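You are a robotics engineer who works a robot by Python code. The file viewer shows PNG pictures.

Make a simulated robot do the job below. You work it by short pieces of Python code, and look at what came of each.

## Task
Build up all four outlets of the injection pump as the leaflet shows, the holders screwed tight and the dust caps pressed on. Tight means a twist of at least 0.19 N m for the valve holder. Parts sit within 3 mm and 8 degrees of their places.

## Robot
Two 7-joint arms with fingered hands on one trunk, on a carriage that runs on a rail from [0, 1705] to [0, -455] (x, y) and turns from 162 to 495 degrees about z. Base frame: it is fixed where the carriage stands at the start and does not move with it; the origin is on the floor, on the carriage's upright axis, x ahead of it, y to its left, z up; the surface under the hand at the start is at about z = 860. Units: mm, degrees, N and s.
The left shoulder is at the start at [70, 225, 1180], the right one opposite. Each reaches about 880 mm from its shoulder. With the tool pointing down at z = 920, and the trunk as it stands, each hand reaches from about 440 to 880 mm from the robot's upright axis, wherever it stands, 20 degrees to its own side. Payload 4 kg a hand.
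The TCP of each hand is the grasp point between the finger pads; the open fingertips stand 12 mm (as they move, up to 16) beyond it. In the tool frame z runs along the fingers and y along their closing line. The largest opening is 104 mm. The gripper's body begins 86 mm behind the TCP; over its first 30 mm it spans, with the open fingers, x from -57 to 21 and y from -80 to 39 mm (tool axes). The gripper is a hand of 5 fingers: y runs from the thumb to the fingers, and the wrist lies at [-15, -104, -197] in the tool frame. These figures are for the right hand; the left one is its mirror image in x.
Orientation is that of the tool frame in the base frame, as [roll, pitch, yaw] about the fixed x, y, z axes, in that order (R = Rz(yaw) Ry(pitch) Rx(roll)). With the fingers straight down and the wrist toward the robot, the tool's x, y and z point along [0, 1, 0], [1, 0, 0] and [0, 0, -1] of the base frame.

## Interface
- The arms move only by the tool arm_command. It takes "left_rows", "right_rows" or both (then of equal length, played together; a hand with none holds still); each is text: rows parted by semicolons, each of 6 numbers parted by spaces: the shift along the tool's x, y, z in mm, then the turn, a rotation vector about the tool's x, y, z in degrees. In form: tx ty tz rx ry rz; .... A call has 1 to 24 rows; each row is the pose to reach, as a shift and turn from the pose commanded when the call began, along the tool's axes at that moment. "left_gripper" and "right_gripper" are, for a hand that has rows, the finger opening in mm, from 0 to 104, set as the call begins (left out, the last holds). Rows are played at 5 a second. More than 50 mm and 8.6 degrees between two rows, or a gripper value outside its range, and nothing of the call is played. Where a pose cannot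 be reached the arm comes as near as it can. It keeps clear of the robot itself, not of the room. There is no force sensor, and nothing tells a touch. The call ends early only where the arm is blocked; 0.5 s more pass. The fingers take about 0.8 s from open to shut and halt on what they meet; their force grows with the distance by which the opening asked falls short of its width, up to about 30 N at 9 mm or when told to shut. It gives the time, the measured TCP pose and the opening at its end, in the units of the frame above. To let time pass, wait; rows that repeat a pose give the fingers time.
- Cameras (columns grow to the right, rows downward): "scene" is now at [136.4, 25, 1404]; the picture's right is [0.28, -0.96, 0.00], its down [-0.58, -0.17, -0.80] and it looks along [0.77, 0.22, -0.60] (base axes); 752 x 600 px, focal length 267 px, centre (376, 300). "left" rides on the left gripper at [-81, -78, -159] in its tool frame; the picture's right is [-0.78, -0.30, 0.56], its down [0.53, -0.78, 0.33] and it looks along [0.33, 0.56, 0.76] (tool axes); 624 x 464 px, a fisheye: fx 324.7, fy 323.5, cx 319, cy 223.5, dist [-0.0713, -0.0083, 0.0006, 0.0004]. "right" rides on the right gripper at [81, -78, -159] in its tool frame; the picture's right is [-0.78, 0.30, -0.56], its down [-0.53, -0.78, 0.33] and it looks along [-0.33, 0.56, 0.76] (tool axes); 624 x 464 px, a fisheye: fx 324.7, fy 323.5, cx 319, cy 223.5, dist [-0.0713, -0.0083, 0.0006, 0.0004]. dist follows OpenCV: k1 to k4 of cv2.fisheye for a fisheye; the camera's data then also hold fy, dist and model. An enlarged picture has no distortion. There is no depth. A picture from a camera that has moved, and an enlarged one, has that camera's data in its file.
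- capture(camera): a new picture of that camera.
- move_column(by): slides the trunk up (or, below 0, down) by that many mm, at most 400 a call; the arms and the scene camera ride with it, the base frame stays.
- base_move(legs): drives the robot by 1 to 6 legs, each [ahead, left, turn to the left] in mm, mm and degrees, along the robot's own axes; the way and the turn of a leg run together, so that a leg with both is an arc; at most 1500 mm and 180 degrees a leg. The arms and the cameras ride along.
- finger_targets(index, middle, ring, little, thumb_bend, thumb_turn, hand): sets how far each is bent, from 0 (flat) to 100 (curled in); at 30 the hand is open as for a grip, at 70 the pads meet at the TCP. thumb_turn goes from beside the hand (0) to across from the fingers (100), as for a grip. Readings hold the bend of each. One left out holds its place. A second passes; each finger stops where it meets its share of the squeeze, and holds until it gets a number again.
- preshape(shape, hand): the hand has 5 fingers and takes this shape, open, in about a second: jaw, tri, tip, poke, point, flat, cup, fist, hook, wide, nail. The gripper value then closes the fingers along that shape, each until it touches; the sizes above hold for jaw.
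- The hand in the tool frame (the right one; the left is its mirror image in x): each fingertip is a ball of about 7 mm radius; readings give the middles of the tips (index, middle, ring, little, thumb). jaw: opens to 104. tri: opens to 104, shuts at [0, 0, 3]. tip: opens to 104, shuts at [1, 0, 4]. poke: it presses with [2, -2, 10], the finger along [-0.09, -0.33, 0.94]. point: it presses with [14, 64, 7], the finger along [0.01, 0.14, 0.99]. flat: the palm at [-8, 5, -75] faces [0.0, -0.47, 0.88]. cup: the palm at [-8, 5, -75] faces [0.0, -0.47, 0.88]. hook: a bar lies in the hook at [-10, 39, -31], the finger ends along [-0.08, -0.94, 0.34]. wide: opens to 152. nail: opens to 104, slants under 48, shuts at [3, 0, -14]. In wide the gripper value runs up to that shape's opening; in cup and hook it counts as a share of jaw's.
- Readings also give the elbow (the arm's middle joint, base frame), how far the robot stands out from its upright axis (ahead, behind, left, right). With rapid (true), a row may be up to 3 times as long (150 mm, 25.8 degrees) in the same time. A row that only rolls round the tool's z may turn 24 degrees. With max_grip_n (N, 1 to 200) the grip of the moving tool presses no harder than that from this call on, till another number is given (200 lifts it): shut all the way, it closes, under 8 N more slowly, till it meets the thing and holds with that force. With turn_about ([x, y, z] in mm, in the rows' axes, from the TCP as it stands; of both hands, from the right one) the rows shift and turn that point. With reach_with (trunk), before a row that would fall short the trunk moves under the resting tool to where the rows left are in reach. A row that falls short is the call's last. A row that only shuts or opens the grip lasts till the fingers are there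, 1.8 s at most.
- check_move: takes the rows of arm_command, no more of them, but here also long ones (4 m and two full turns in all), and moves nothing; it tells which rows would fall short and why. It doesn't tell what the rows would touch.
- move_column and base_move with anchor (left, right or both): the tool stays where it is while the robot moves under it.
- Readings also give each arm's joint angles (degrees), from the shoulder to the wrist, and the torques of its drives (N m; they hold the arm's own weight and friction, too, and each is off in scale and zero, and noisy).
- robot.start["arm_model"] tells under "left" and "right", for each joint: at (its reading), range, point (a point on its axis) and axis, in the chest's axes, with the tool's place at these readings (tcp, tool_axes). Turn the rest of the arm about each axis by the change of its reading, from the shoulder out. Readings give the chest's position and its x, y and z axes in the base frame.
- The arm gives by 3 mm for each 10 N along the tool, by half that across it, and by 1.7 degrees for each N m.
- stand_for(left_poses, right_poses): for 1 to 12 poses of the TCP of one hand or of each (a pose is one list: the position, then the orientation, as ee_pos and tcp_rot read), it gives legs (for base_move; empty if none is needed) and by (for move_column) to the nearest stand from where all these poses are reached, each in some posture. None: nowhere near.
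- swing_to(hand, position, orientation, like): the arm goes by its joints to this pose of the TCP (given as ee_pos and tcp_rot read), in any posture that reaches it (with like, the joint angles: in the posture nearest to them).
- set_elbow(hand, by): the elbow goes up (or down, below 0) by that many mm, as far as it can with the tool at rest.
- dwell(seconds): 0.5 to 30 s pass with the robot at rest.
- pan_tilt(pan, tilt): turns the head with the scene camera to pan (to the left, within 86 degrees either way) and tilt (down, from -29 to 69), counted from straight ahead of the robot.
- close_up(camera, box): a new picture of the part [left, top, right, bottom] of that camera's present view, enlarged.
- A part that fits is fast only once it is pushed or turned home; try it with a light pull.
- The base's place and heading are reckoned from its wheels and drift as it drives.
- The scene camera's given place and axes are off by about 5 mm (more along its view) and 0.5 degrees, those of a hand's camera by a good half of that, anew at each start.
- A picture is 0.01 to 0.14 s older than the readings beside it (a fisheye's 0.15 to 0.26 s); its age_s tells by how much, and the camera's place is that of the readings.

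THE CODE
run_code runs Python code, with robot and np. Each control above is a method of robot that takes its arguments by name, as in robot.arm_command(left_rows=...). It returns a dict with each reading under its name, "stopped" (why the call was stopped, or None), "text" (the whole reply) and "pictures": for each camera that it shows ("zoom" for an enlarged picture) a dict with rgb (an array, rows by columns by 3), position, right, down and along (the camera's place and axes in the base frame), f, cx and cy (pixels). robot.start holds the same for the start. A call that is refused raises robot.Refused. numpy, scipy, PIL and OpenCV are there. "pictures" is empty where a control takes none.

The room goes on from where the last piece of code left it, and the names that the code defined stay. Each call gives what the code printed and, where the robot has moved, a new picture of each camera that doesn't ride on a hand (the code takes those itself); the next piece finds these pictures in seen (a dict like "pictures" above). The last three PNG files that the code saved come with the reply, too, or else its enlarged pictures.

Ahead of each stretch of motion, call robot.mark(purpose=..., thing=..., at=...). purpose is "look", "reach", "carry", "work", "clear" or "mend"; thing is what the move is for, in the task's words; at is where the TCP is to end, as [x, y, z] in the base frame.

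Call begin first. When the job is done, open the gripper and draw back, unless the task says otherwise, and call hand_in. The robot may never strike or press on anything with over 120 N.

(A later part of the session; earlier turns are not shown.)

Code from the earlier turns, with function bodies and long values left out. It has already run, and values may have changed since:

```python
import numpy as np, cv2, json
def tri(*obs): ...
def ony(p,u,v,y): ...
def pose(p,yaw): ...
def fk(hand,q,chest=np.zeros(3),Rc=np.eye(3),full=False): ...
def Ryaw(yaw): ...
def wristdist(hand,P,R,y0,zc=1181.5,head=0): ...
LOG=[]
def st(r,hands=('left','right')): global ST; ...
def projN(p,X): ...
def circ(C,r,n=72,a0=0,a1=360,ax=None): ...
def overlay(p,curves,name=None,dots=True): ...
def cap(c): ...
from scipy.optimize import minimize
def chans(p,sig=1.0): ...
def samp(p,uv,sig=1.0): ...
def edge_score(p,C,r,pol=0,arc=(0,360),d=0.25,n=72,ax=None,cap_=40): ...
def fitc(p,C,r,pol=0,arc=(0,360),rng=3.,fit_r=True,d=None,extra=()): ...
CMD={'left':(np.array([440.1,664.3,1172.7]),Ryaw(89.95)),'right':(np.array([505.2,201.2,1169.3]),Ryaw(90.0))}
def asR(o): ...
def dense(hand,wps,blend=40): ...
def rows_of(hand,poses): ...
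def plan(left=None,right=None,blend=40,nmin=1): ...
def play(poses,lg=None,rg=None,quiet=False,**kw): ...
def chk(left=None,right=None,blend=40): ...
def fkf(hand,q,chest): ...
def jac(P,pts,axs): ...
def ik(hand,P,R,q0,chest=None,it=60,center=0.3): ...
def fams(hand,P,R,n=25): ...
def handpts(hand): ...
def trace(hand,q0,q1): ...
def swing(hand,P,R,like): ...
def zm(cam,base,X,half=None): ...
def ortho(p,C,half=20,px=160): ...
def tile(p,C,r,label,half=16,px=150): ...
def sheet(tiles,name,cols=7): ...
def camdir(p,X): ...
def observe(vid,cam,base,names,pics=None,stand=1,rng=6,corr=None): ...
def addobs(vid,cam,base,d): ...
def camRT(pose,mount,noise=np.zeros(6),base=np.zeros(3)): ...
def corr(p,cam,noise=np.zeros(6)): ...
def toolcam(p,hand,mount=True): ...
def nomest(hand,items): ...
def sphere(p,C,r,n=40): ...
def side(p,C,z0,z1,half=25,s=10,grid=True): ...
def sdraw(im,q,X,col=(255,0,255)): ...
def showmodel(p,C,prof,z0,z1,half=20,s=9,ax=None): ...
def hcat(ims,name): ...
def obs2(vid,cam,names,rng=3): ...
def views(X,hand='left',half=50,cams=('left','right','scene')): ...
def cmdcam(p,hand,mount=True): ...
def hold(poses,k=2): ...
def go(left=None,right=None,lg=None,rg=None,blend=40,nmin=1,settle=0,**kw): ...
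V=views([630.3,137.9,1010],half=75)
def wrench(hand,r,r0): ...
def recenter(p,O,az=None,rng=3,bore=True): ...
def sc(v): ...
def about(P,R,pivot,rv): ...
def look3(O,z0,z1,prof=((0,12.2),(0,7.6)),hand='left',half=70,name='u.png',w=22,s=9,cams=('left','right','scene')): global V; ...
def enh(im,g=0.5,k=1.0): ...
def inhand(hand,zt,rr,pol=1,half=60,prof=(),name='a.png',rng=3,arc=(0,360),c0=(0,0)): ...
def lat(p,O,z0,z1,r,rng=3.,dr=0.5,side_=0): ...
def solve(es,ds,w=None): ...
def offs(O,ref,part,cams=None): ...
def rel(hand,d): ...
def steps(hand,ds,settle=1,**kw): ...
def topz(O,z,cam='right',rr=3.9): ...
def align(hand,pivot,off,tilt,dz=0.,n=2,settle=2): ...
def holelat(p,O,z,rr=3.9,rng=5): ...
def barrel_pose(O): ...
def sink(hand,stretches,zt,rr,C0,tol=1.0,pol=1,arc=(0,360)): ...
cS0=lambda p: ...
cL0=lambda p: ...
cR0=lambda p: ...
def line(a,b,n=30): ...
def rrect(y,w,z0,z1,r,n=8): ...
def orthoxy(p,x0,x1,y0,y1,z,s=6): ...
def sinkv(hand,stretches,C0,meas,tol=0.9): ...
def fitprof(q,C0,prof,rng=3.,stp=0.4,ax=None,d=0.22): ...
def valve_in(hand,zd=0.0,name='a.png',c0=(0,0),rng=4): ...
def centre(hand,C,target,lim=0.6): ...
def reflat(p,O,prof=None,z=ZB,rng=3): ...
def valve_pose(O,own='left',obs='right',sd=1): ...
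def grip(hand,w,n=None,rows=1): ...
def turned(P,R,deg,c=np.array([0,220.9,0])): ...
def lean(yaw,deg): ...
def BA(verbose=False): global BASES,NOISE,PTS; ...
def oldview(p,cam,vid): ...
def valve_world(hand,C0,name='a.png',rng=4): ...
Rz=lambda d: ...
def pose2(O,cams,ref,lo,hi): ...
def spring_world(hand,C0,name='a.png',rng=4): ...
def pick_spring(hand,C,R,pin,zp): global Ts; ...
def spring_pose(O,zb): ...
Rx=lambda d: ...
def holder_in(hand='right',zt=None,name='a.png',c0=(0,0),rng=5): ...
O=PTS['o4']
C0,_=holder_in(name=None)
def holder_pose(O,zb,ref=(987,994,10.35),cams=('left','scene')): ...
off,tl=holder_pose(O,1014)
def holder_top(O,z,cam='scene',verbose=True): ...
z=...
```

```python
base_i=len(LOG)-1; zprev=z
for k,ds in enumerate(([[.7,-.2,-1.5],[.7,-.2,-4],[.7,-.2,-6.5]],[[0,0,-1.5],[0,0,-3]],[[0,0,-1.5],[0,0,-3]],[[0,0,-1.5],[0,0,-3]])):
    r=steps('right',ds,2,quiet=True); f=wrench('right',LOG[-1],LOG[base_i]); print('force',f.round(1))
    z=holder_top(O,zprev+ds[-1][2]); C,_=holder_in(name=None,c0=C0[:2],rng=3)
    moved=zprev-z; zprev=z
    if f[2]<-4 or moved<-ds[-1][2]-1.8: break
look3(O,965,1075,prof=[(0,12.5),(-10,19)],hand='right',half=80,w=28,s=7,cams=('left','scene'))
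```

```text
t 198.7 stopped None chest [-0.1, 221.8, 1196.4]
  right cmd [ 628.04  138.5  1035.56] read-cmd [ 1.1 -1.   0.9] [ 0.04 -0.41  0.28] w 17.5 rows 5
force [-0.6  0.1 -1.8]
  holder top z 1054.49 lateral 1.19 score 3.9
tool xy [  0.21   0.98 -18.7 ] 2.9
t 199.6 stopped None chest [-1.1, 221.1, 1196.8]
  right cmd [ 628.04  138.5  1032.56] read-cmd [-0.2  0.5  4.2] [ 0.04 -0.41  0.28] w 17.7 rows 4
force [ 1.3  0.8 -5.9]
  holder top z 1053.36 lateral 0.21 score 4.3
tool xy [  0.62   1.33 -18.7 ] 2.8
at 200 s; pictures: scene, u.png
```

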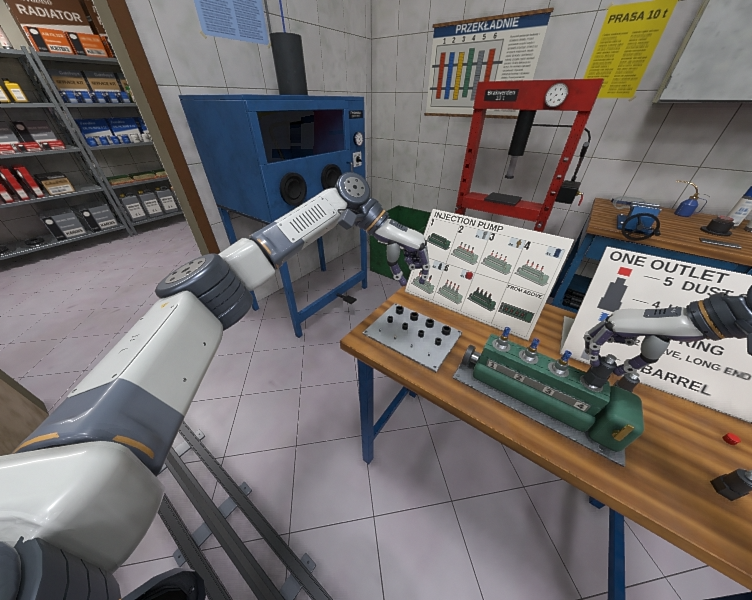

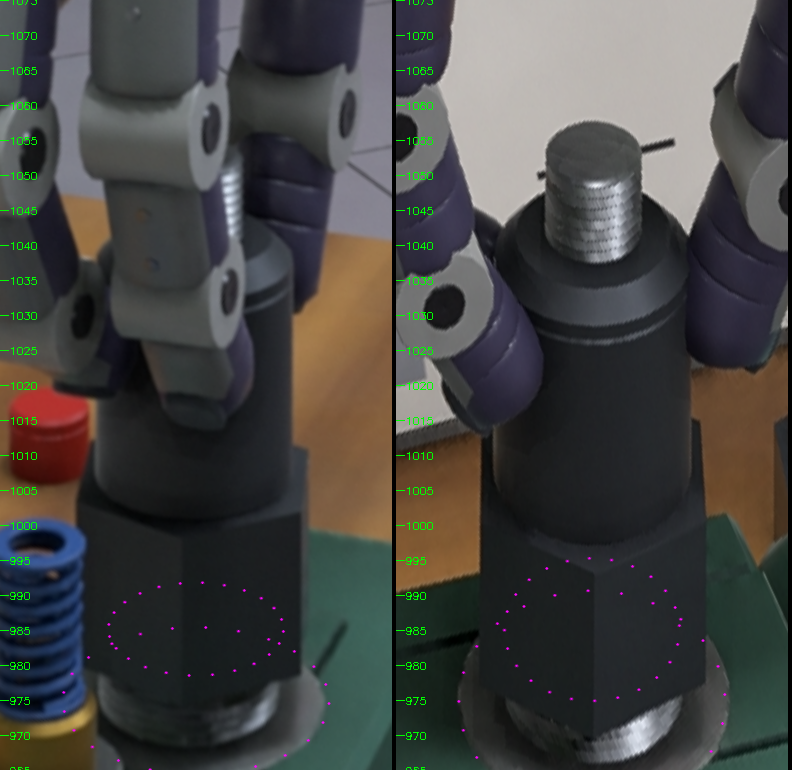

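```python
def wrench6(hand,r,r0):
    p,R,pts,axs=fkf(hand,r[hand+'_joint angles'],np.zeros(3)); J=jac(p,pts,axs); J[:3]/=1000
    dt=np.array(r[hand+'_joint torques'])-np.array(r0[hand+'_joint torques']); w=1/np.array([.3,.3,.2,.2,.06,.06,.02])
    x=np.linalg.lstsq(J.T*w[:,None],dt*w,rcond=None)[0]; Rc=np.array(r['chest axes']).T
    return np.concatenate([Rc@x[:3],Rc@x[3:]])
def spin(hand,piv,deg,dz=0.,step=8.3,settle=1,ease=True,**kw):
    n=int(np.ceil(abs(deg)/step)); ts=np.linspace(0,1,n+1)[1:]
    if ease:
        n+=1; w=np.ones(n); w[0]=w[-1]=0.5; ts=np.cumsum(w)/w.sum()
    P,R=CMD[hand]; ps=[]
    for t in ts:
        p,r_=about(P,R,np.array([piv[0],piv[1],0.]),np.array([0,0,deg*t])); ps.append((p+[0,0,dz*t],r_))
    return play(hold({hand:ps},settle),quiet=True,**kw)
def yawof(hand): R=CMD[hand][1]; return np.degrees(np.arctan2(R[1,0],R[0,0]))%360
P,R=CMD['right']; piv=P+R@[0.3,1.3,-18.7]; print(piv)
robot.mark(purpose='work',thing='valve holder on outlet 4: screw it on',at=[float(x) for x in P])
r=spin('right',piv,-60,dz=-0.3,settle=2); print(r['right_joint torques'],r['right_fingertips'])
z=holder_top(O,1053); C,_=holder_in(name=None,c0=C0[:2],rng=3)
look3(O,965,1075,prof=[(0,12.5),(-10,19)],hand='right',half=80,w=28,s=7,cams=('left','scene'))
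```

```text
[ 628.65712449  139.38470785 1051.27163432]
t 201.9 stopped None chest [-0.0, 221.3, 1199.7]
  right cmd [ 627.58  139.47 1032.26] read-cmd [ 0.7 -0.5  0.1] [-0.05 -0.14  0.48] w 18.2 rows 11
[12.19, 3.54, 7.47, -1.31, -0.71, 0.29, 0.03] [[8.8, 16.8, 4.1], [-9.2, 18.5, 4.9], [-24.2, -5.9, -66.0], [-36.4, -5.5, -70.7], [0.9, -17.3, 2.9]]
  holder top z 1050.68 lateral 0.44 score 2.7
tool xy [  0.24   1.43 -18.7 ] 2.5
at 202 s; pictures: scene, u.png
```

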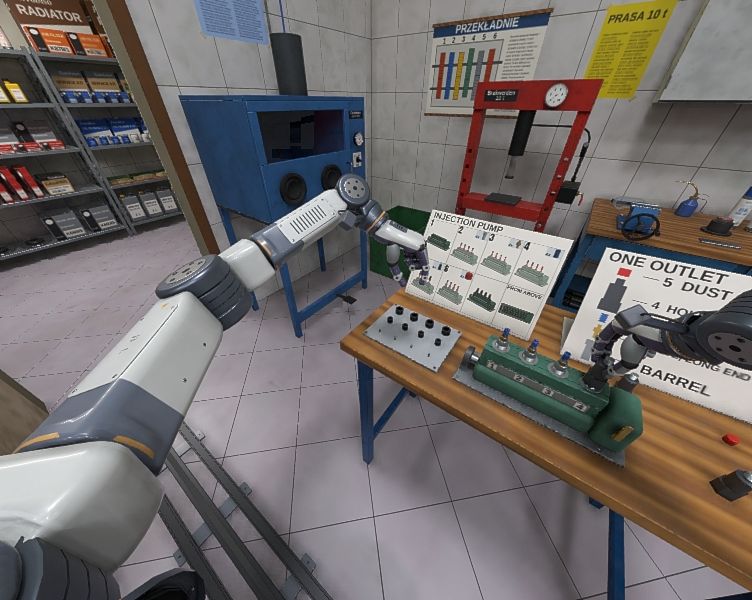

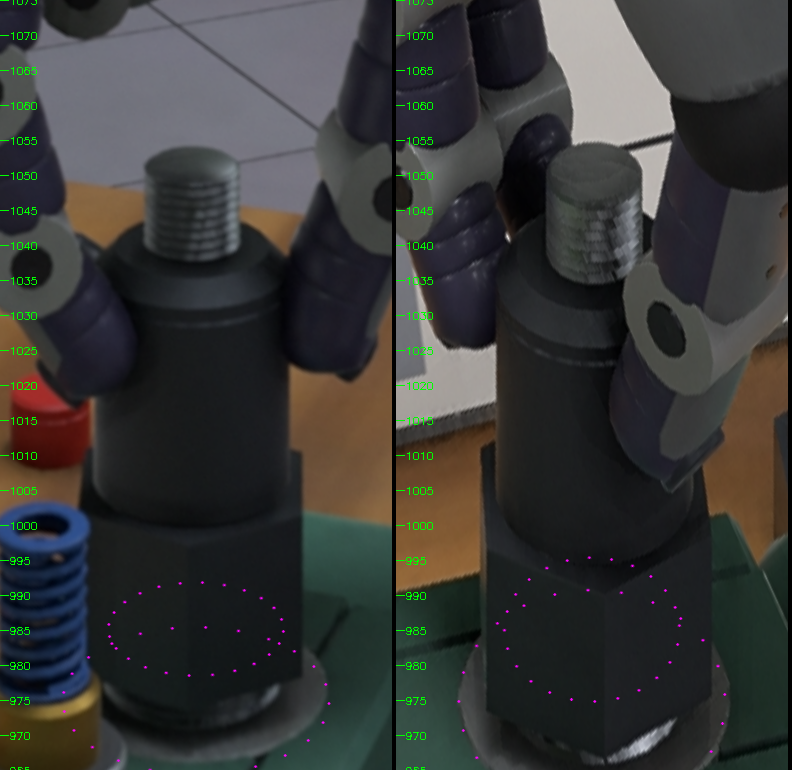

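```python
r=spin('right',piv,-60,dz=-3,settle=2); print(r['right_joint torques'],r['right_fingertips'])
z=holder_top(O,1049,'left'); C,_=holder_in(name=None,c0=C0[:2],rng=3)
look3(O,965,1075,prof=[(0,12.5),(-10,19)],hand='right',half=80,w=28,s=7,cams=('left','scene'))
```

```text
t 204.2 stopped None chest [0.1, 221.4, 1196.8]
  right cmd [ 628.2   140.36 1029.26] read-cmd [1.  0.4 2.5] [ 0.03 -0.43  0.27] w 17.9 rows 11
[12.11, 1.76, 5.03, -0.74, 0.09, -1.05, -0.13] [[8.8, 16.8, 4.1], [-9.6, 17.2, 2.7], [-24.2, -5.9, -66.0], [-36.4, -5.5, -70.7], [1.6, -18.2, 3.7]]
  holder top z 1051.07 lateral -1.63 score 1.4
tool xy [  0.77   1.63 -18.7 ] 2.5
at 204 s; pictures: scene, u.png
```

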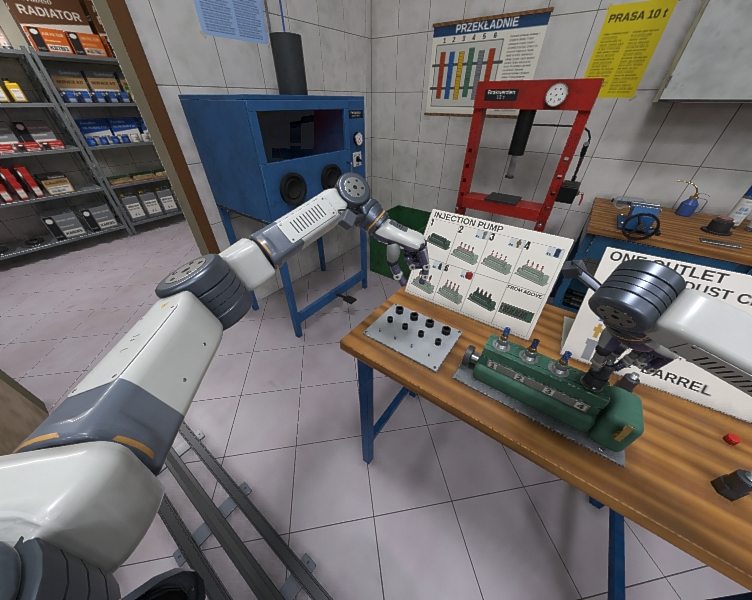

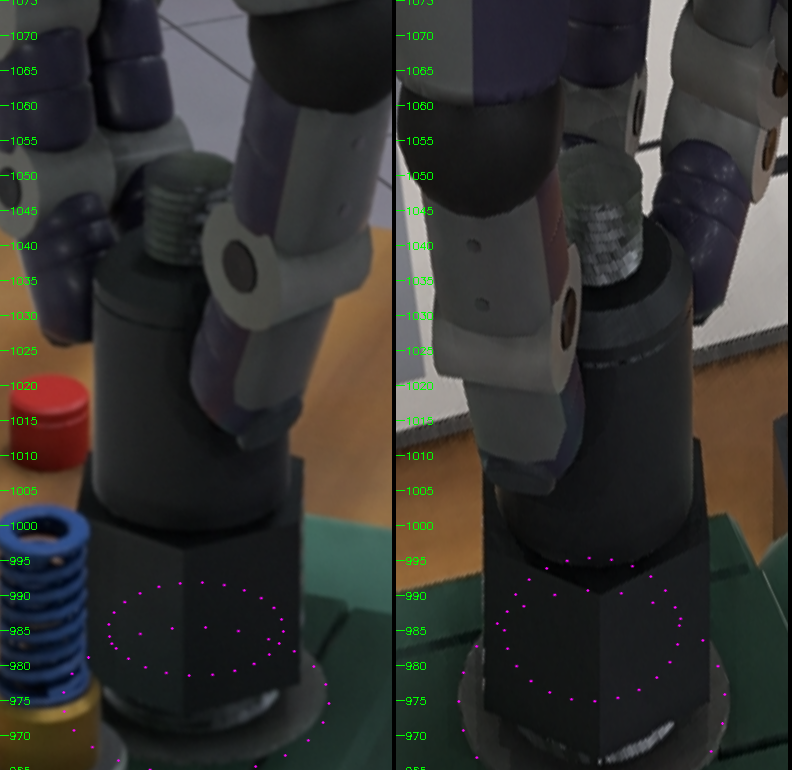

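```python
def rolls(P,y0,y1,step,dz=0.):
    n=int(np.ceil(abs(y1-y0)/step))+1; w=np.ones(n); w[0]=w[-1]=0.5; ts=np.cumsum(w)/w.sum()
    return [(np.array(P,float)+[0,0,dz*t],Ryaw(y0+(y1-y0)*t)) for t in ts]
def regrip(piv,z,y1,n=20,w=30,report=True):
    P,R=CMD['right']; y0=yawof('right'); Pn=np.array([piv[0],piv[1],z]); i0=len(LOG)-1
    r=play({'right':[(P,R)]*1},rg=w,quiet=True); W=wrench6('right',LOG[i0],LOG[-1]); print('  wrench let go',W.round(2))
    return W
def back_and_grip(piv,z,y1,n=20):
    y0=yawof('right'); Pn=np.array([piv[0],piv[1],z])
    r=play({'right':[(Pn,Ryaw(y0+4))]+rolls(Pn,y0+4,y1,21)},quiet=True)
    return grip('right',0,n,2)
def stroke(y1,dz,step=16,settle=2):
    r=play(hold({'right':rolls(CMD['right'][0],yawof('right'),y1,step,dz)},settle),quiet=True); print('  torques',r['right_joint torques'],'tips',[r['right_fingertips'][i] for i in (0,1,4)]); return r
piv=np.array([628.7,139.8])
W=regrip(piv,1031,190)
z=holder_top(O,1050,'left')
r=back_and_grip(piv,1031,190)
z=holder_top(O,1050); C,_=holder_in(name=None,rng=4)
look3(O,965,1075,prof=[(0,12.5),(-10,19)],hand='right',half=80,w=28,s=7,cams=('left','scene'))
```

```text
t 205.6 stopped None chest [0.0, 220.9, 1196.8]
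  right cmd [ 628.2   140.36 1029.26] read-cmd [ 0.5 -1.7 -0.3] [ 0.08 -0.22  0.18] w 28.4 rows 1
  wrench let go [-0.69  2.73 -2.68 -0.93  0.71 -0.67]
  holder top z 1051.33 lateral -0.67 score 1.8
t 207.8 stopped None chest [-0.7, 221.2, 1195.3]
  right cmd [ 628.7  139.8 1031. ] read-cmd [ 1.  -0.3 -1.9] [ 0.37 -0.34  0.3 ] w 28.4 rows 9
t 209.0 stopped None chest [0.8, 221.7, 1195.6]
  right cmd [ 628.7  139.8 1031. ] read-cmd [ 0.6 -0.2 -1.5] [ 0.13 -0.18  0.2 ] w 17.8 rows 2
[[8.3, 14.9, 3.9], [-10.5, 15.9, 3.6], [-24.8, -6.8, -59.3], [-35.9, -7.3, -64.9], [-0.1, -18.6, 3.1]] [63.0, 63.0, 98.0, 98.0, 62.0, 100.0]
  holder top z 1050.28 lateral 0.26 score 3.9
tool xy [ -0.08   0.83 -18.7 ] 3.0
at 209 s; pictures: scene, u.png
```

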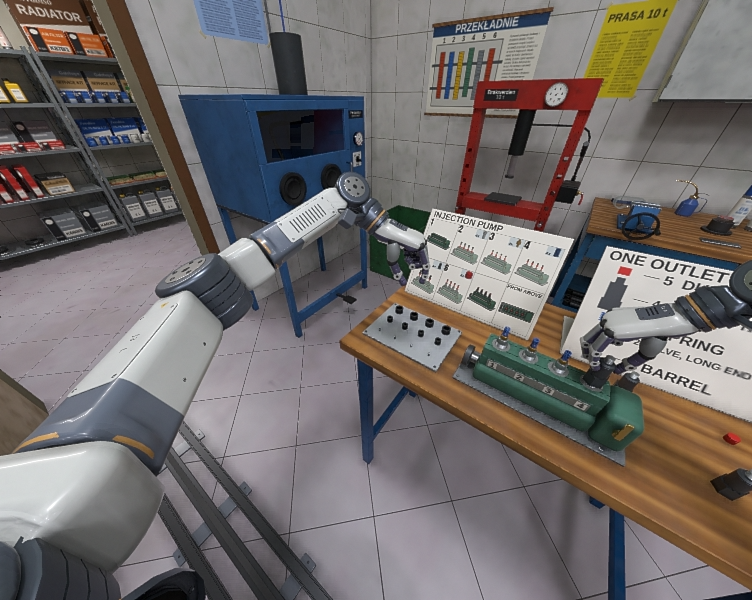

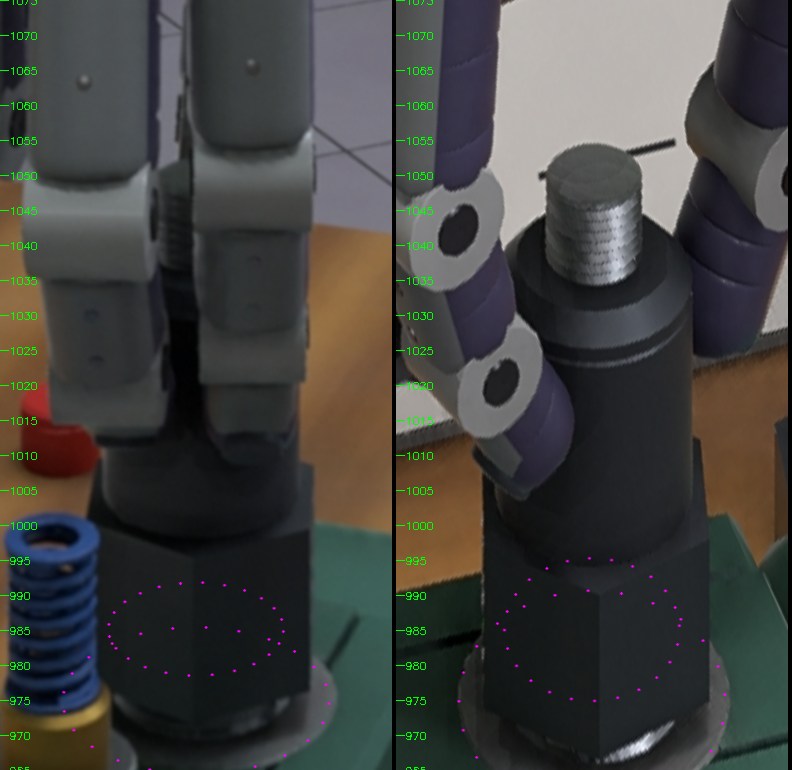

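```python
def hexangle(O,ztop,cam='scene',show=None):
    p=corr(zm(cam,corr(cap(cam),cam),[O[0],O[1],ztop-55]),cam); v=p['position']-O; az=np.arctan2(v[1],v[0]); zb=ztop-69.7; zh=ztop-45.5
    def segs(phi,dx,dy):
        A=phi+np.arange(7)*np.pi/3; Cn=np.stack([O[0]+dx+18.4*np.cos(A),O[1]+dy+18.4*np.sin(A)],-1); out=[]
        for i in range(6):
            if np.cos((A[i]+A[i+1])/2-az)>0.05:
                for z in (zb,zh): out.append((np.array([*Cn[i],z]),np.array([*Cn[i+1],z])))
                for j in (i,i+1): out.append((np.array([*Cn[j],zb+3]),np.array([*Cn[j],zh-3])))
        return out
    def sc(x):
        s=0;n=0
        for a,b in segs(*x):
            uv=projN(p,line(a,b,12)[1:-1]); t=uv[-1]-uv[0]; L=np.linalg.norm(t)
            if L<3: continue
            nn=np.array([-t[1],t[0]])/L*1.3; g=np.sqrt(np.linalg.norm(samp(p,uv+nn)-samp(p,uv-nn),axis=1)/1.732+1)-1; s+=g.mean()*L; n+=L
        return s/n
    best=max((sc((np.radians(a),dx,dy)),a,dx,dy) for a in range(0,60,2) for dx in (-1,0,1,2) for dy in (-2,-1,0,1))
    x0=np.array([np.radians(best[1]),best[2],best[3]]); o=minimize(lambda x:-sc(x),x0,method='Nelder-Mead',options=dict(initial_simplex=np.vstack([x0,x0+np.diag([.02,.3,.3])]),xatol=.005,fatol=.002))
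    print('  hexagon at %.1f deg (mod 60), score %.2f'%(np.degrees(o.x[0])%60,-o.fun),o.x[1:].round(1))
    if show: overlay(p,[np.vstack([line(a,b,8) for a,b in segs(*o.x)])],show)
    return np.degrees(o.x[0])%60
a0=hexangle(O,1050.3)
r=stroke(45,-1.3); END=[LOG[-1]]
a1=hexangle(O,1049.2,show='a.png'); z=holder_top(O,1049,'left'); print('turned mod 60:',(a0-a1)%60,'hand mod 60:',145%60)
look3(O,965,1075,prof=[(0,12.5),(-10,19)],hand='right',half=80,w=28,s=7,cams=('left','scene'))
```

```text
hexagon at 46.2 deg (mod 60), score 2.67 [ 1.6 -0.8]
t 211.8 stopped None chest [-0.3, 221.5, 1197.5]
  right cmd [ 628.7  139.8 1029.7] read-cmd [ 1.7 -0.6  0.5] [ 0.21 -0.35  0.3 ] w 17.3 rows 13
  torques [13.59, -0.05, 6.34, -0.93, -0.29, -0.68, -0.01] tips [[9.5, 15.8, 4.0], [-10.2, 16.4, 2.9], [0.3, -18.0, 2.9]]
  hexagon at 25.2 deg (mod 60), score 2.07 [ 0.6 -0.5]
  holder top z 1050.35 lateral -1.26 score 1.4
turned mod 60: 20.914045361732196 hand mod 60: 25
at 212 s; pictures: scene, a.png, u.png
```

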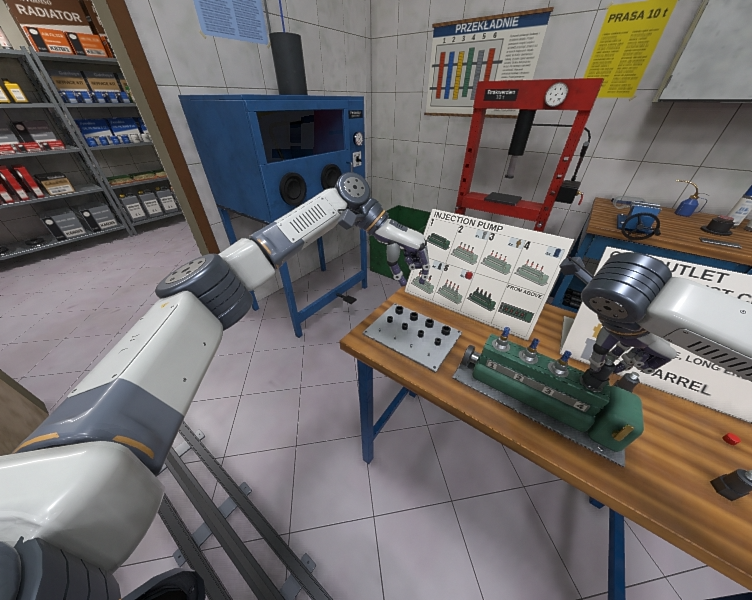

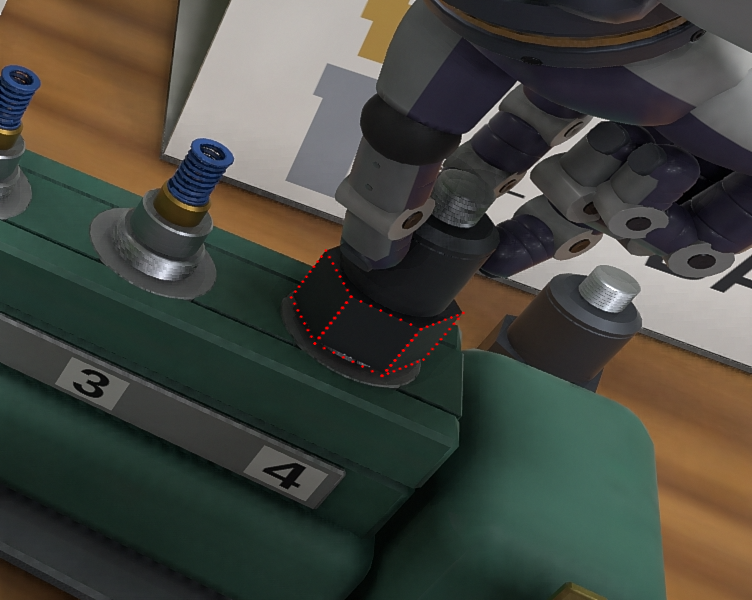

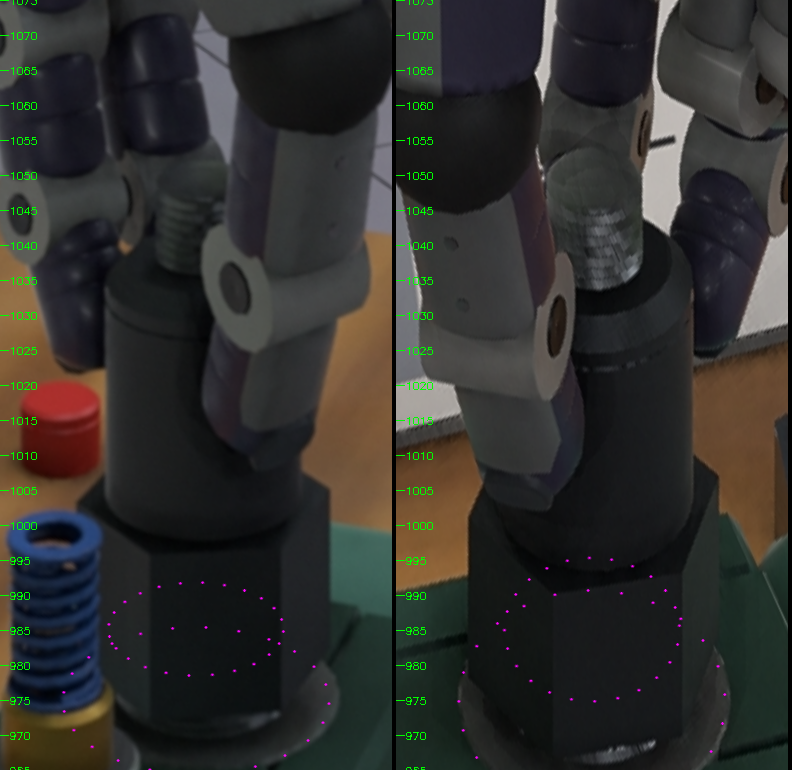

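```python
def cycle(piv,z,y1=190,y2=45,n=20,dz=-1.0,w=30):
    P,R=CMD['right']; y0=yawof('right'); Pn=np.array([piv[0],piv[1],z])
    play({'right':[(P,R),(P,R),(Pn,Ryaw(y0))]+rolls(Pn,y0,y1,22)},rg=w,quiet=True)
    r=play(hold({'right':[(Pn,Ryaw(y1))]*4+rolls(Pn,y1,y2,17,dz)},2),rg=0,max_grip_n=n,quiet=True)
    print('  torques',r['right_joint torques'],'tips',[r['right_fingertips'][i] for i in (0,1,4)]); return r
zt=1049.6; ang=a1
for k in range(2):
    r=cycle(piv,zt-19.3); END.append(LOG[-1]); zt-=0.7
    a=hexangle(O,zt); t=(ang-a)%60; ang=a; print('stroke',k,'turned mod 60: %.1f'%t)
    if abs(t-22)>6: break
look3(O,965,1075,prof=[(0,12.5),(-10,19)],hand='right',half=80,w=28,s=7,cams=('left','scene'))
```

```text
t 215.2 stopped None chest [0.2, 222.4, 1195.6]
  right cmd [ 628.7  139.8 1030.3] read-cmd [-0.6 -0.6  0.6] [ 0.33 -0.14  0.4 ] w 30.7 rows 11
t 218.8 stopped None chest [0.5, 220.4, 1201.1]
  right cmd [ 628.7  139.8 1029.3] read-cmd [ 1.8 -1.1  0.7] [ 0.28 -0.85  0.1 ] w 18.7 rows 16
  torques [13.16, -1.22, 5.86, -0.22, 0.07, -0.26, 0.0] tips [[8.4, 14.9, 4.0], [-7.6, 16.2, 3.8], [-1.2, -18.8, 3.0]]
  hexagon at 0.8 deg (mod 60), score 2.24 [ 0.5 -0.5]
stroke 0 turned mod 60: 24.4
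t 222.3 stopped None chest [-0.7, 221.2, 1200.4]
  right cmd [ 628.7  139.8 1029.6] read-cmd [-0.1 -1.   0.7] [0.2  0.04 0.3 ] w 29.7 rows 11
t 226.1 stopped None chest [-0.4, 221.5, 1200.3]
  right cmd [ 628.7  139.8 1028.6] read-cmd [ 1.9 -1.6  1.7] [ 0.07 -0.35 -0.  ] w 19.3 rows 16
  torques [14.95, 1.48, 6.78, -1.01, -0.66, -0.31, 0.06] tips [[9.8, 14.9, 3.6], [-8.9, 15.7, 3.8], [0.7, -18.0, 4.2]]
  hexagon at 36.6 deg (mod 60), score 2.15 [ 0.2 -0.3]
stroke 1 turned mod 60: 24.3
at 226 s; pictures: scene, u.png
```

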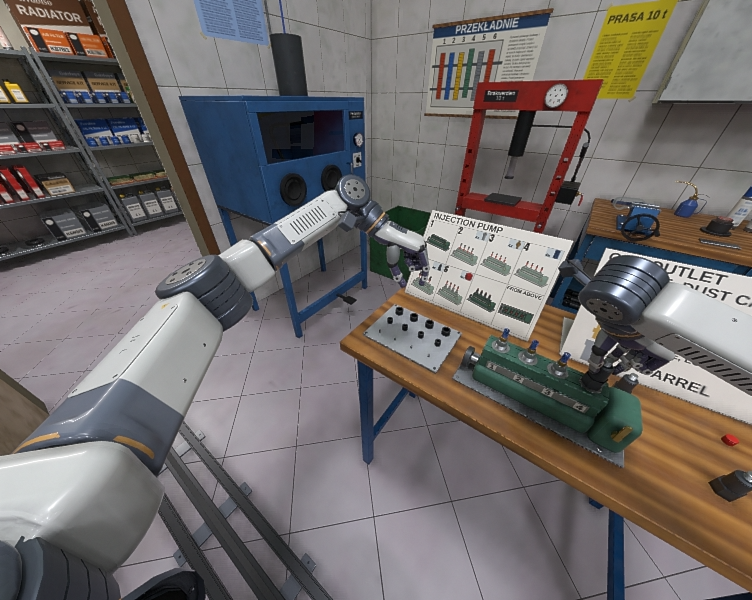

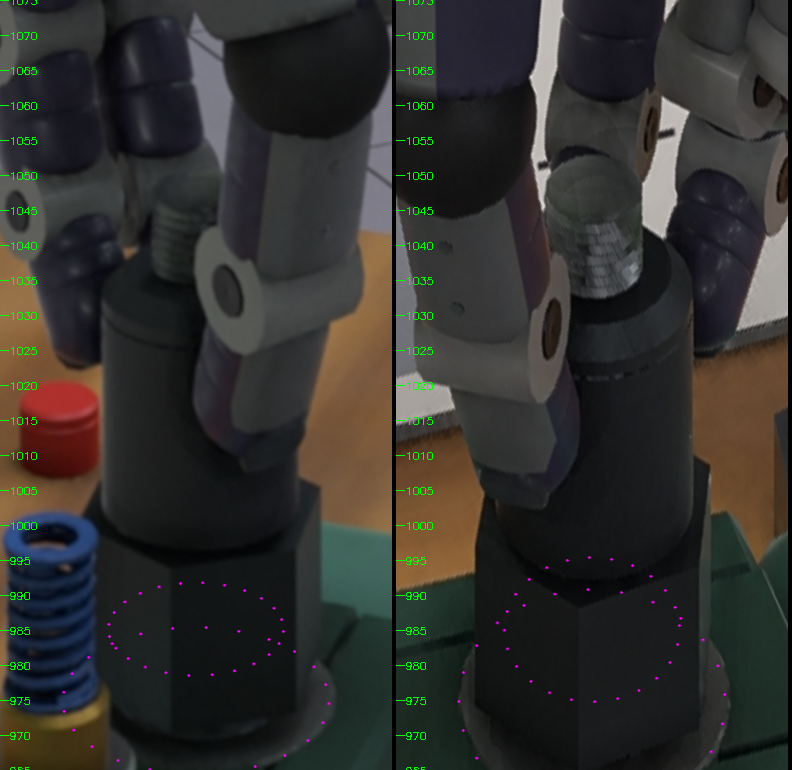

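```python
zt=1048.3
def screw(O,piv,zt,ang,y1=205,y2=40,nmax=5,n=20):
    exp=(y1-y2)%60
    for k in range(nmax):
        r=cycle(piv,zt-19.3,y1,y2,n); END.append(LOG[-1]); zt-=(y1-y2)/360*1.5
        if r['stopped']: break
        a=hexangle(O,zt); t=(ang-a)%60; ang=a; dev=(t-exp+30)%60-30; print('stroke',k,'turned mod 60: %.1f dev %.1f'%(t,dev))
        if abs(dev+1)>4: break
    return zt,ang
zt,ang=screw(O,piv,zt,ang)
look3(O,965,1075,prof=[(0,12.5),(-10,19)],hand='right',half=80,w=28,s=7,cams=('left','scene'))
```

```text
t 229.8 stopped None chest [-0.7, 219.7, 1203.7]
  right cmd [ 628.7  139.8 1029. ] read-cmd [-0.3 -0.7  0.8] [ 0.4  -0.14  0.3 ] w 30.9 rows 12
t 233.7 stopped None chest [-0.3, 219.6, 1203.7]
  right cmd [ 628.7  139.8 1028. ] read-cmd [ 1.5 -1.8  0.9] [ 0.39 -0.46  0.3 ] w 18.0 rows 17
  torques [13.83, -0.11, 5.86, -0.85, -0.01, -0.5, -0.01] tips [[9.1, 14.7, 3.2], [-9.2, 15.6, 4.2], [0.5, -18.9, 3.1]]
  hexagon at 52.1 deg (mod 60), score 2.06 [ 0.3 -0.4]
stroke 0 turned mod 60: 44.5 dev -0.5
t 237.2 stopped None chest [-0.5, 219.7, 1203.7]
  right cmd [ 628.7   139.8  1028.31] read-cmd [0.  0.4 1. ] [ 0.58 -0.06  0.2 ] w 29.2 rows 12
t 241.0 stopped None chest [0.2, 220.4, 1203.5]
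  right cmd [ 628.7   139.8  1027.31] read-cmd [ 0.6 -1.8  0.1] [ 0.45 -0.54  0.1 ] w 17.0 rows 17
  torques [14.17, -1.08, 6.4, -0.63, -0.03, 0.09, 0.06] tips [[9.7, 17.0, 4.1], [-8.6, 15.2, 3.3], [1.0, -18.3, 2.7]]
  hexagon at 4.9 deg (mod 60), score 1.81 [ 0.3 -0.5]
stroke 1 turned mod 60: 47.2 dev 2.2
t 244.6 stopped None chest [0.8, 221.4, 1204.1]
  right cmd [ 628.7   139.8  1027.62] read-cmd [-0.5 -0.2  0.8] [ 0.49 -0.1   0.4 ] w 29.8 rows 12
t 248.6 stopped None chest [0.5, 220.5, 1206.0]
  right cmd [ 628.7   139.8  1026.62] read-cmd [ 3.  -1.1  1.2] [ 0.45 -0.54  0.2 ] w 17.7 rows 17
  torques [14.17, -0.29, 6.1, -0.58, -0.21, -0.07, 0.08] tips [[8.7, 15.5, 5.4], [-8.6, 15.6, 3.1], [0.8, -19.1, 3.3]]
  hexagon at 19.0 deg (mod 60), score 1.81 [ 0.4 -0.5]
stroke 2 turned mod 60: 45.9 dev 0.9
t 252.2 stopped None chest [0.3, 220.7, 1206.0]
  right cmd [ 628.7   139.8  1026.94] read-cmd [-0.2 -1.2 -1.3] [ 0.4  -0.14  0.2 ] w 30.8 rows 12
t 256.5 stopped None chest [0.4, 221.1, 1201.5]
  right cmd [ 628.7   139.8  1025.94] read-cmd [ 0.8  0.2 -0.3] [-0.02 -0.28  0.4 ] w 19.8 rows 17
  torques [15.03, 1.78, 6.7, -0.75, -0.4, -0.83, -0.04] tips [[9.2, 16.9, 4.0], [-10.9, 17.6, 3.4], [0.2, -18.0, 3.6]]
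  hexagon at 36.0 deg (mod 60), score 2.20 [ 0.2 -0.3]
stroke 3 turned mod 60: 43.0 dev -2.0
t 260.1 stopped None chest [-0.1, 220.6, 1201.5]
  right cmd [ 628.7   139.8  1026.25] read-cmd [-0.7 -1.2  1.2] [ 0.36 -0.05  0.3 ] w 31.1 rows 12
t 264.2 stopped None chest [1.4, 220.5, 1200.8]
  right cmd [ 628.7   139.8  1025.25] read-cmd [ 1.8 -0.9  0.8] [ 0.01 -0.64 -0.1 ] w 18.8 rows 17
  torques [13.9, -0.2, 5.82, -0.56, 0.23, -0.83, -0.07] tips [[9.2, 14.7, 3.5], [-9.4, 16.0, 3.7], [0.3, -18.5, 2.4]]
  hexagon at 54.8 deg (mod 60), score 2.05 [ 0.5 -0.5]
stroke 4 turned mod 60: 41.1 dev -3.9
at 264 s; pictures: scene, u.png
```

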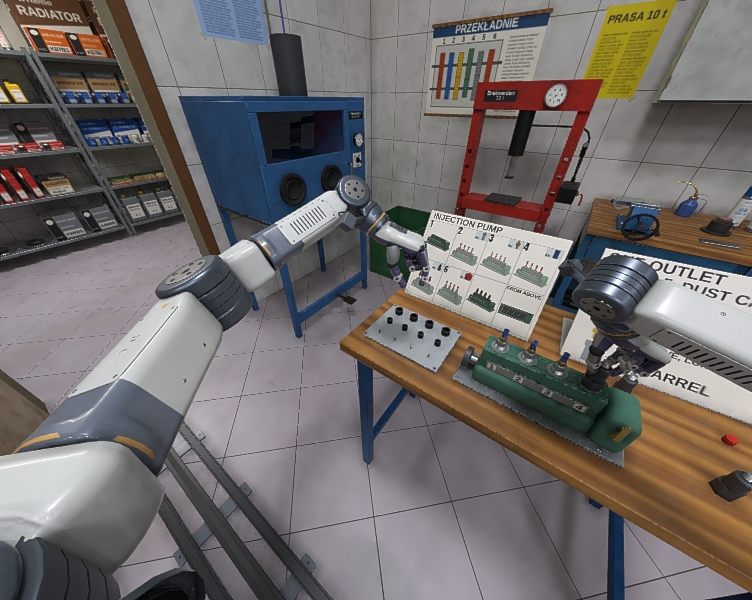

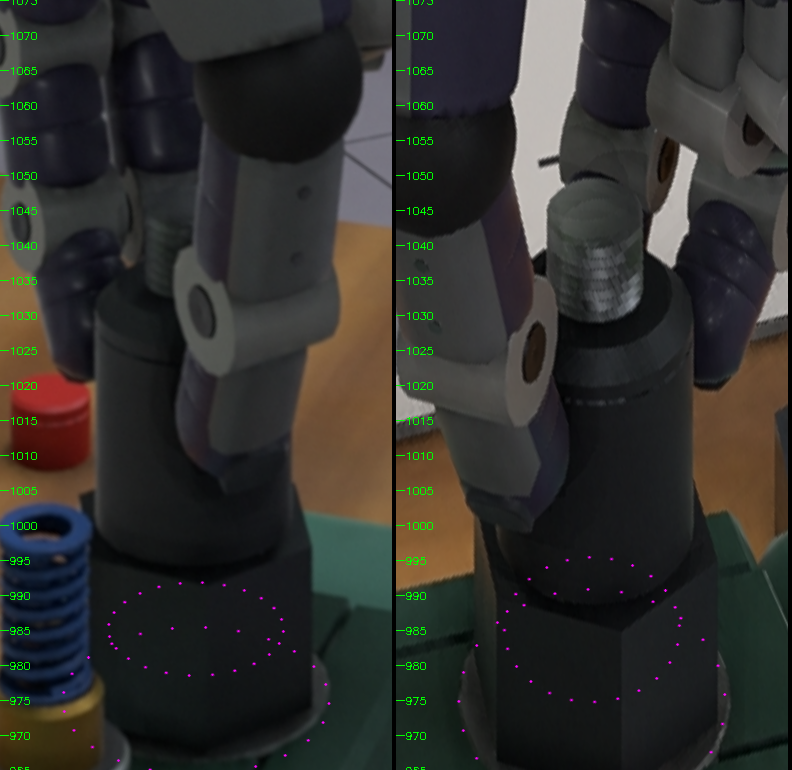

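```python
zt,ang=screw(O,piv,1045.0,ang,y1=130,y2=40,nmax=1)
look3(O,965,1075,prof=[(0,12.5),(-10,19)],hand='right',half=80,w=28,s=7,cams=('left','scene'))
```

```text
t 267.1 stopped None chest [0.3, 221.5, 1201.9]
  right cmd [ 628.7  139.8 1025.7] read-cmd [ 0.7 -0.6  0.4] [ 0.12 -0.29  0.2 ] w 31.5 rows 9
t 270.1 stopped None chest [1.5, 222.6, 1201.6]
  right cmd [ 628.7  139.8 1024.7] read-cmd [ 1.7  1.3 -0.2] [-0.05 -0.56  0.6 ] w 18.9 rows 13
  torques [14.1, 3.1, 5.87, -0.86, -0.06, -2.3, 0.01] tips [[10.7, 15.2, 4.3], [-7.7, 19.6, 3.5], [-4.4, -17.4, 2.1]]
  hexagon at 48.0 deg (mod 60), score 2.35 [ 1.  -0.8]
stroke 0 turned mod 60: 6.8 dev -23.2
at 270 s; pictures: scene, u.png
```

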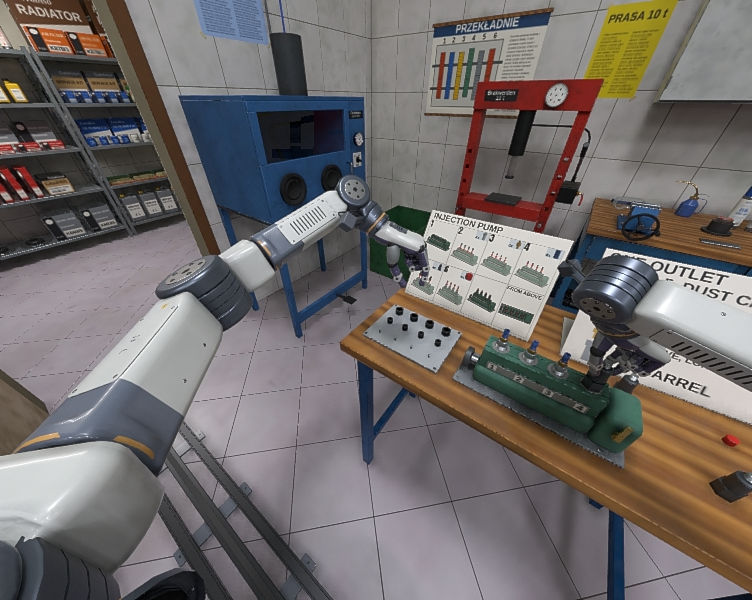

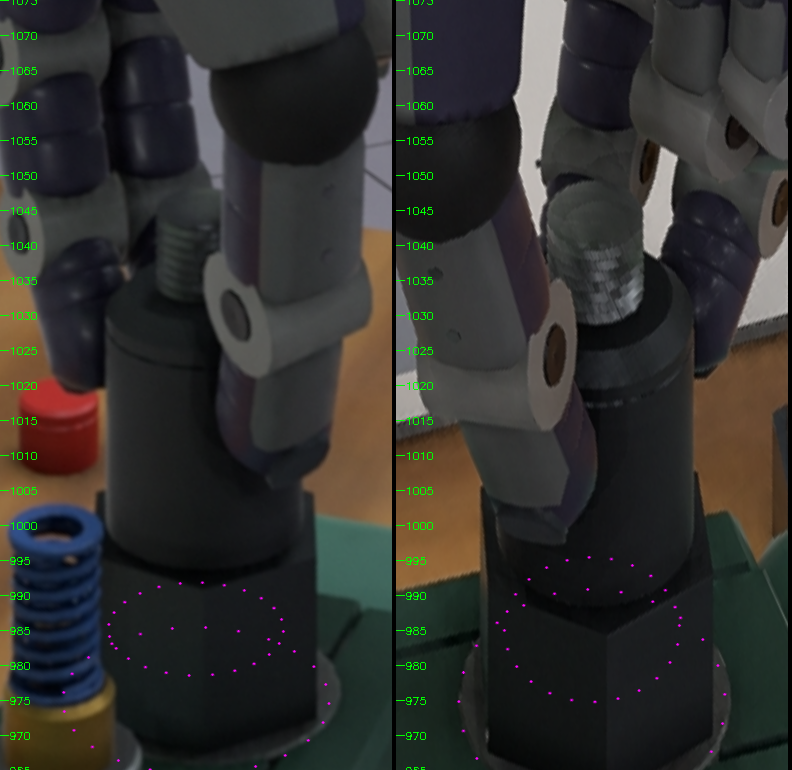

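```python
free=END[3:8]; print([e['right_joint angles'] for e in END[3:]])
base=dict(END[-1]); base['right_joint torques']=np.mean([e['right_joint torques'] for e in free],0)
def twist(r,r0,hand='right'):
    """force at the grip and a moment about the upright only"""
    p,R,pts,axs=fkf(hand,r[hand+'_joint angles'],np.zeros(3)); p=p+R@[0,0,4]; J=jac(p,pts,axs); J[:3]/=1000
    dt=np.array(r[hand+'_joint torques'])-np.array(r0[hand+'_joint torques']); w=1/np.array([.4,.4,.25,.2,.15,.15,.03])
    A=J[[0,1,2,5]].T*w[:,None]; x=np.linalg.lstsq(A,dt*w,rcond=None)[0]; sd=np.sqrt(np.diag(np.linalg.inv(A.T@A)))
    return (R.T@x[:3]).round(1),round(x[3],2),round(sd[3],2)
for e in END[3:]: print(twist(e,base),wrench6('right',e,base).round(2))
```

```text
[[86.1, 46.6, -81.1, 103.2, 55.7, -116.1, 117.1], [85.8, 46.7, -80.9, 103.5, 55.7, -116.3, 117.3], [84.9, 46.6, -80.4, 103.4, 55.0, -116.2, 117.2], [86.1, 46.4, -81.1, 103.2, 55.8, -116.4, 117.0], [86.1, 46.3, -81.2, 103.1, 55.5, -116.4, 117.4], [86.2, 46.3, -81.4, 103.3, 55.6, -116.1, 116.9]]
(array([-0.2,  0.2,  0.9]), np.float64(0.0), np.float64(0.05)) [ 0.57  0.69 -0.66 -0.21  0.15 -0.14]
(array([ 2.1, -1. ,  0.7]), np.float64(0.0), np.float64(0.05)) [ 1.35  2.7  -0.45 -0.08  0.15 -0.1 ]
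(array([ 1.5, -0.3,  0.7]), np.float64(-0.03), np.float64(0.05)) [ 0.42  0.55 -0.98  0.09 -0.21  0.09]
(array([-1.5,  1.6, -2.3]), np.float64(0.04), np.float64(0.05)) [-1.25 -4.65  1.92  0.55 -0.29  0.38]
(array([-1.9, -0.6,  0.1]), np.float64(-0.01), np.float64(0.05)) [-1.1   0.7   0.15 -0.34  0.2  -0.22]
(array([-7.1,  2. , -2.7]), np.float64(-0.28), np.float64(0.05)) [-4.89 -7.1   2.25  0.07 -0.29 -0.11]
at 270 s; pictures: none, as the robot has not moved
```

```python
r=cycle(piv,1025.5,125,80,n=28,dz=0); iT=len(LOG)-1
a=hexangle(O,1044.8); print('turned mod 60',(ang-a)%60); ang=a
print(r['right_joint angles'],r['right_tcp_rot'])
robot.mark(purpose='clear',thing='valve holder on outlet 4',at=[float(x) for x in CMD['right'][0]])
r=grip('right',32); print(r['right_joint torques'],r['right_tcp_rot'])
print(twist(LOG[iT],LOG[-1]),wrench6('right',LOG[iT],LOG[-1]).round(2))
a=hexangle(O,1044.8); print('sprang back',(a-ang+30)%60-30)
z=holder_top(O,1045,'left')
```

```text
t 273.1 stopped None chest [0.5, 221.8, 1200.9]
  right cmd [ 628.7  139.8 1025.5] read-cmd [ 1.4 -1.2  0.1] [ 0.17 -0.25  0.3 ] w 30.5 rows 8
t 275.5 stopped None chest [0.4, 222.8, 1200.8]
  right cmd [ 628.7  139.8 1025.5] read-cmd [-0.1  0.5 -0.8] [ 0.44 -0.38  0.9 ] w 15.6 rows 10
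  torques [14.09, 4.66, 7.43, -2.02, -1.45, -1.38, 0.12] tips [[11.4, 13.0, 2.8], [-12.0, 17.2, 4.3], [-8.8, -15.5, 1.0]]
  hexagon at 38.6 deg (mod 60), score 1.95 [ 0.9 -0.5]
turned mod 60 9.44823490012466
[82.0, 58.7, -76.7, 114.2, 51.8, -92.4, 81.4] [179.7, -0.5, 80.9]
t 276.9 stopped None chest [-0.5, 221.5, 1201.6]
  right cmd [ 628.7  139.8 1025.5] read-cmd [-0.8 -0.4 -0.7] [ 0.18 -0.13  0.4 ] w 33.9 rows 1
[[8.8, 22.9, 4.3], [-9.1, 23.4, 3.5], [-25.2, -7.4, -56.4], [-37.3, -7.0, -64.0], [-1.2, -23.9, 3.8]] [57.0, 58.0, 96.0, 97.0, 57.0, 100.0]
[12.95, 1.34, 7.13, -0.92, -0.84, 0.13, 0.07] [179.9, -0.2, 80.4]
(array([-6.3, -0.2, -3.2]), np.float64(-0.32), np.float64(0.04)) [-1.42 -6.1   3.02 -0.08 -0.13 -0.35]
  hexagon at 38.9 deg (mod 60), score 2.00 [ 0.9 -0.5]
sprang back 0.3204018606892234
  holder top z 1044.73 lateral 0.50 score 1.8
at 277 s; pictures: scene, 868_zoom.png, 871_zoom.png, 873_zoom.png
```

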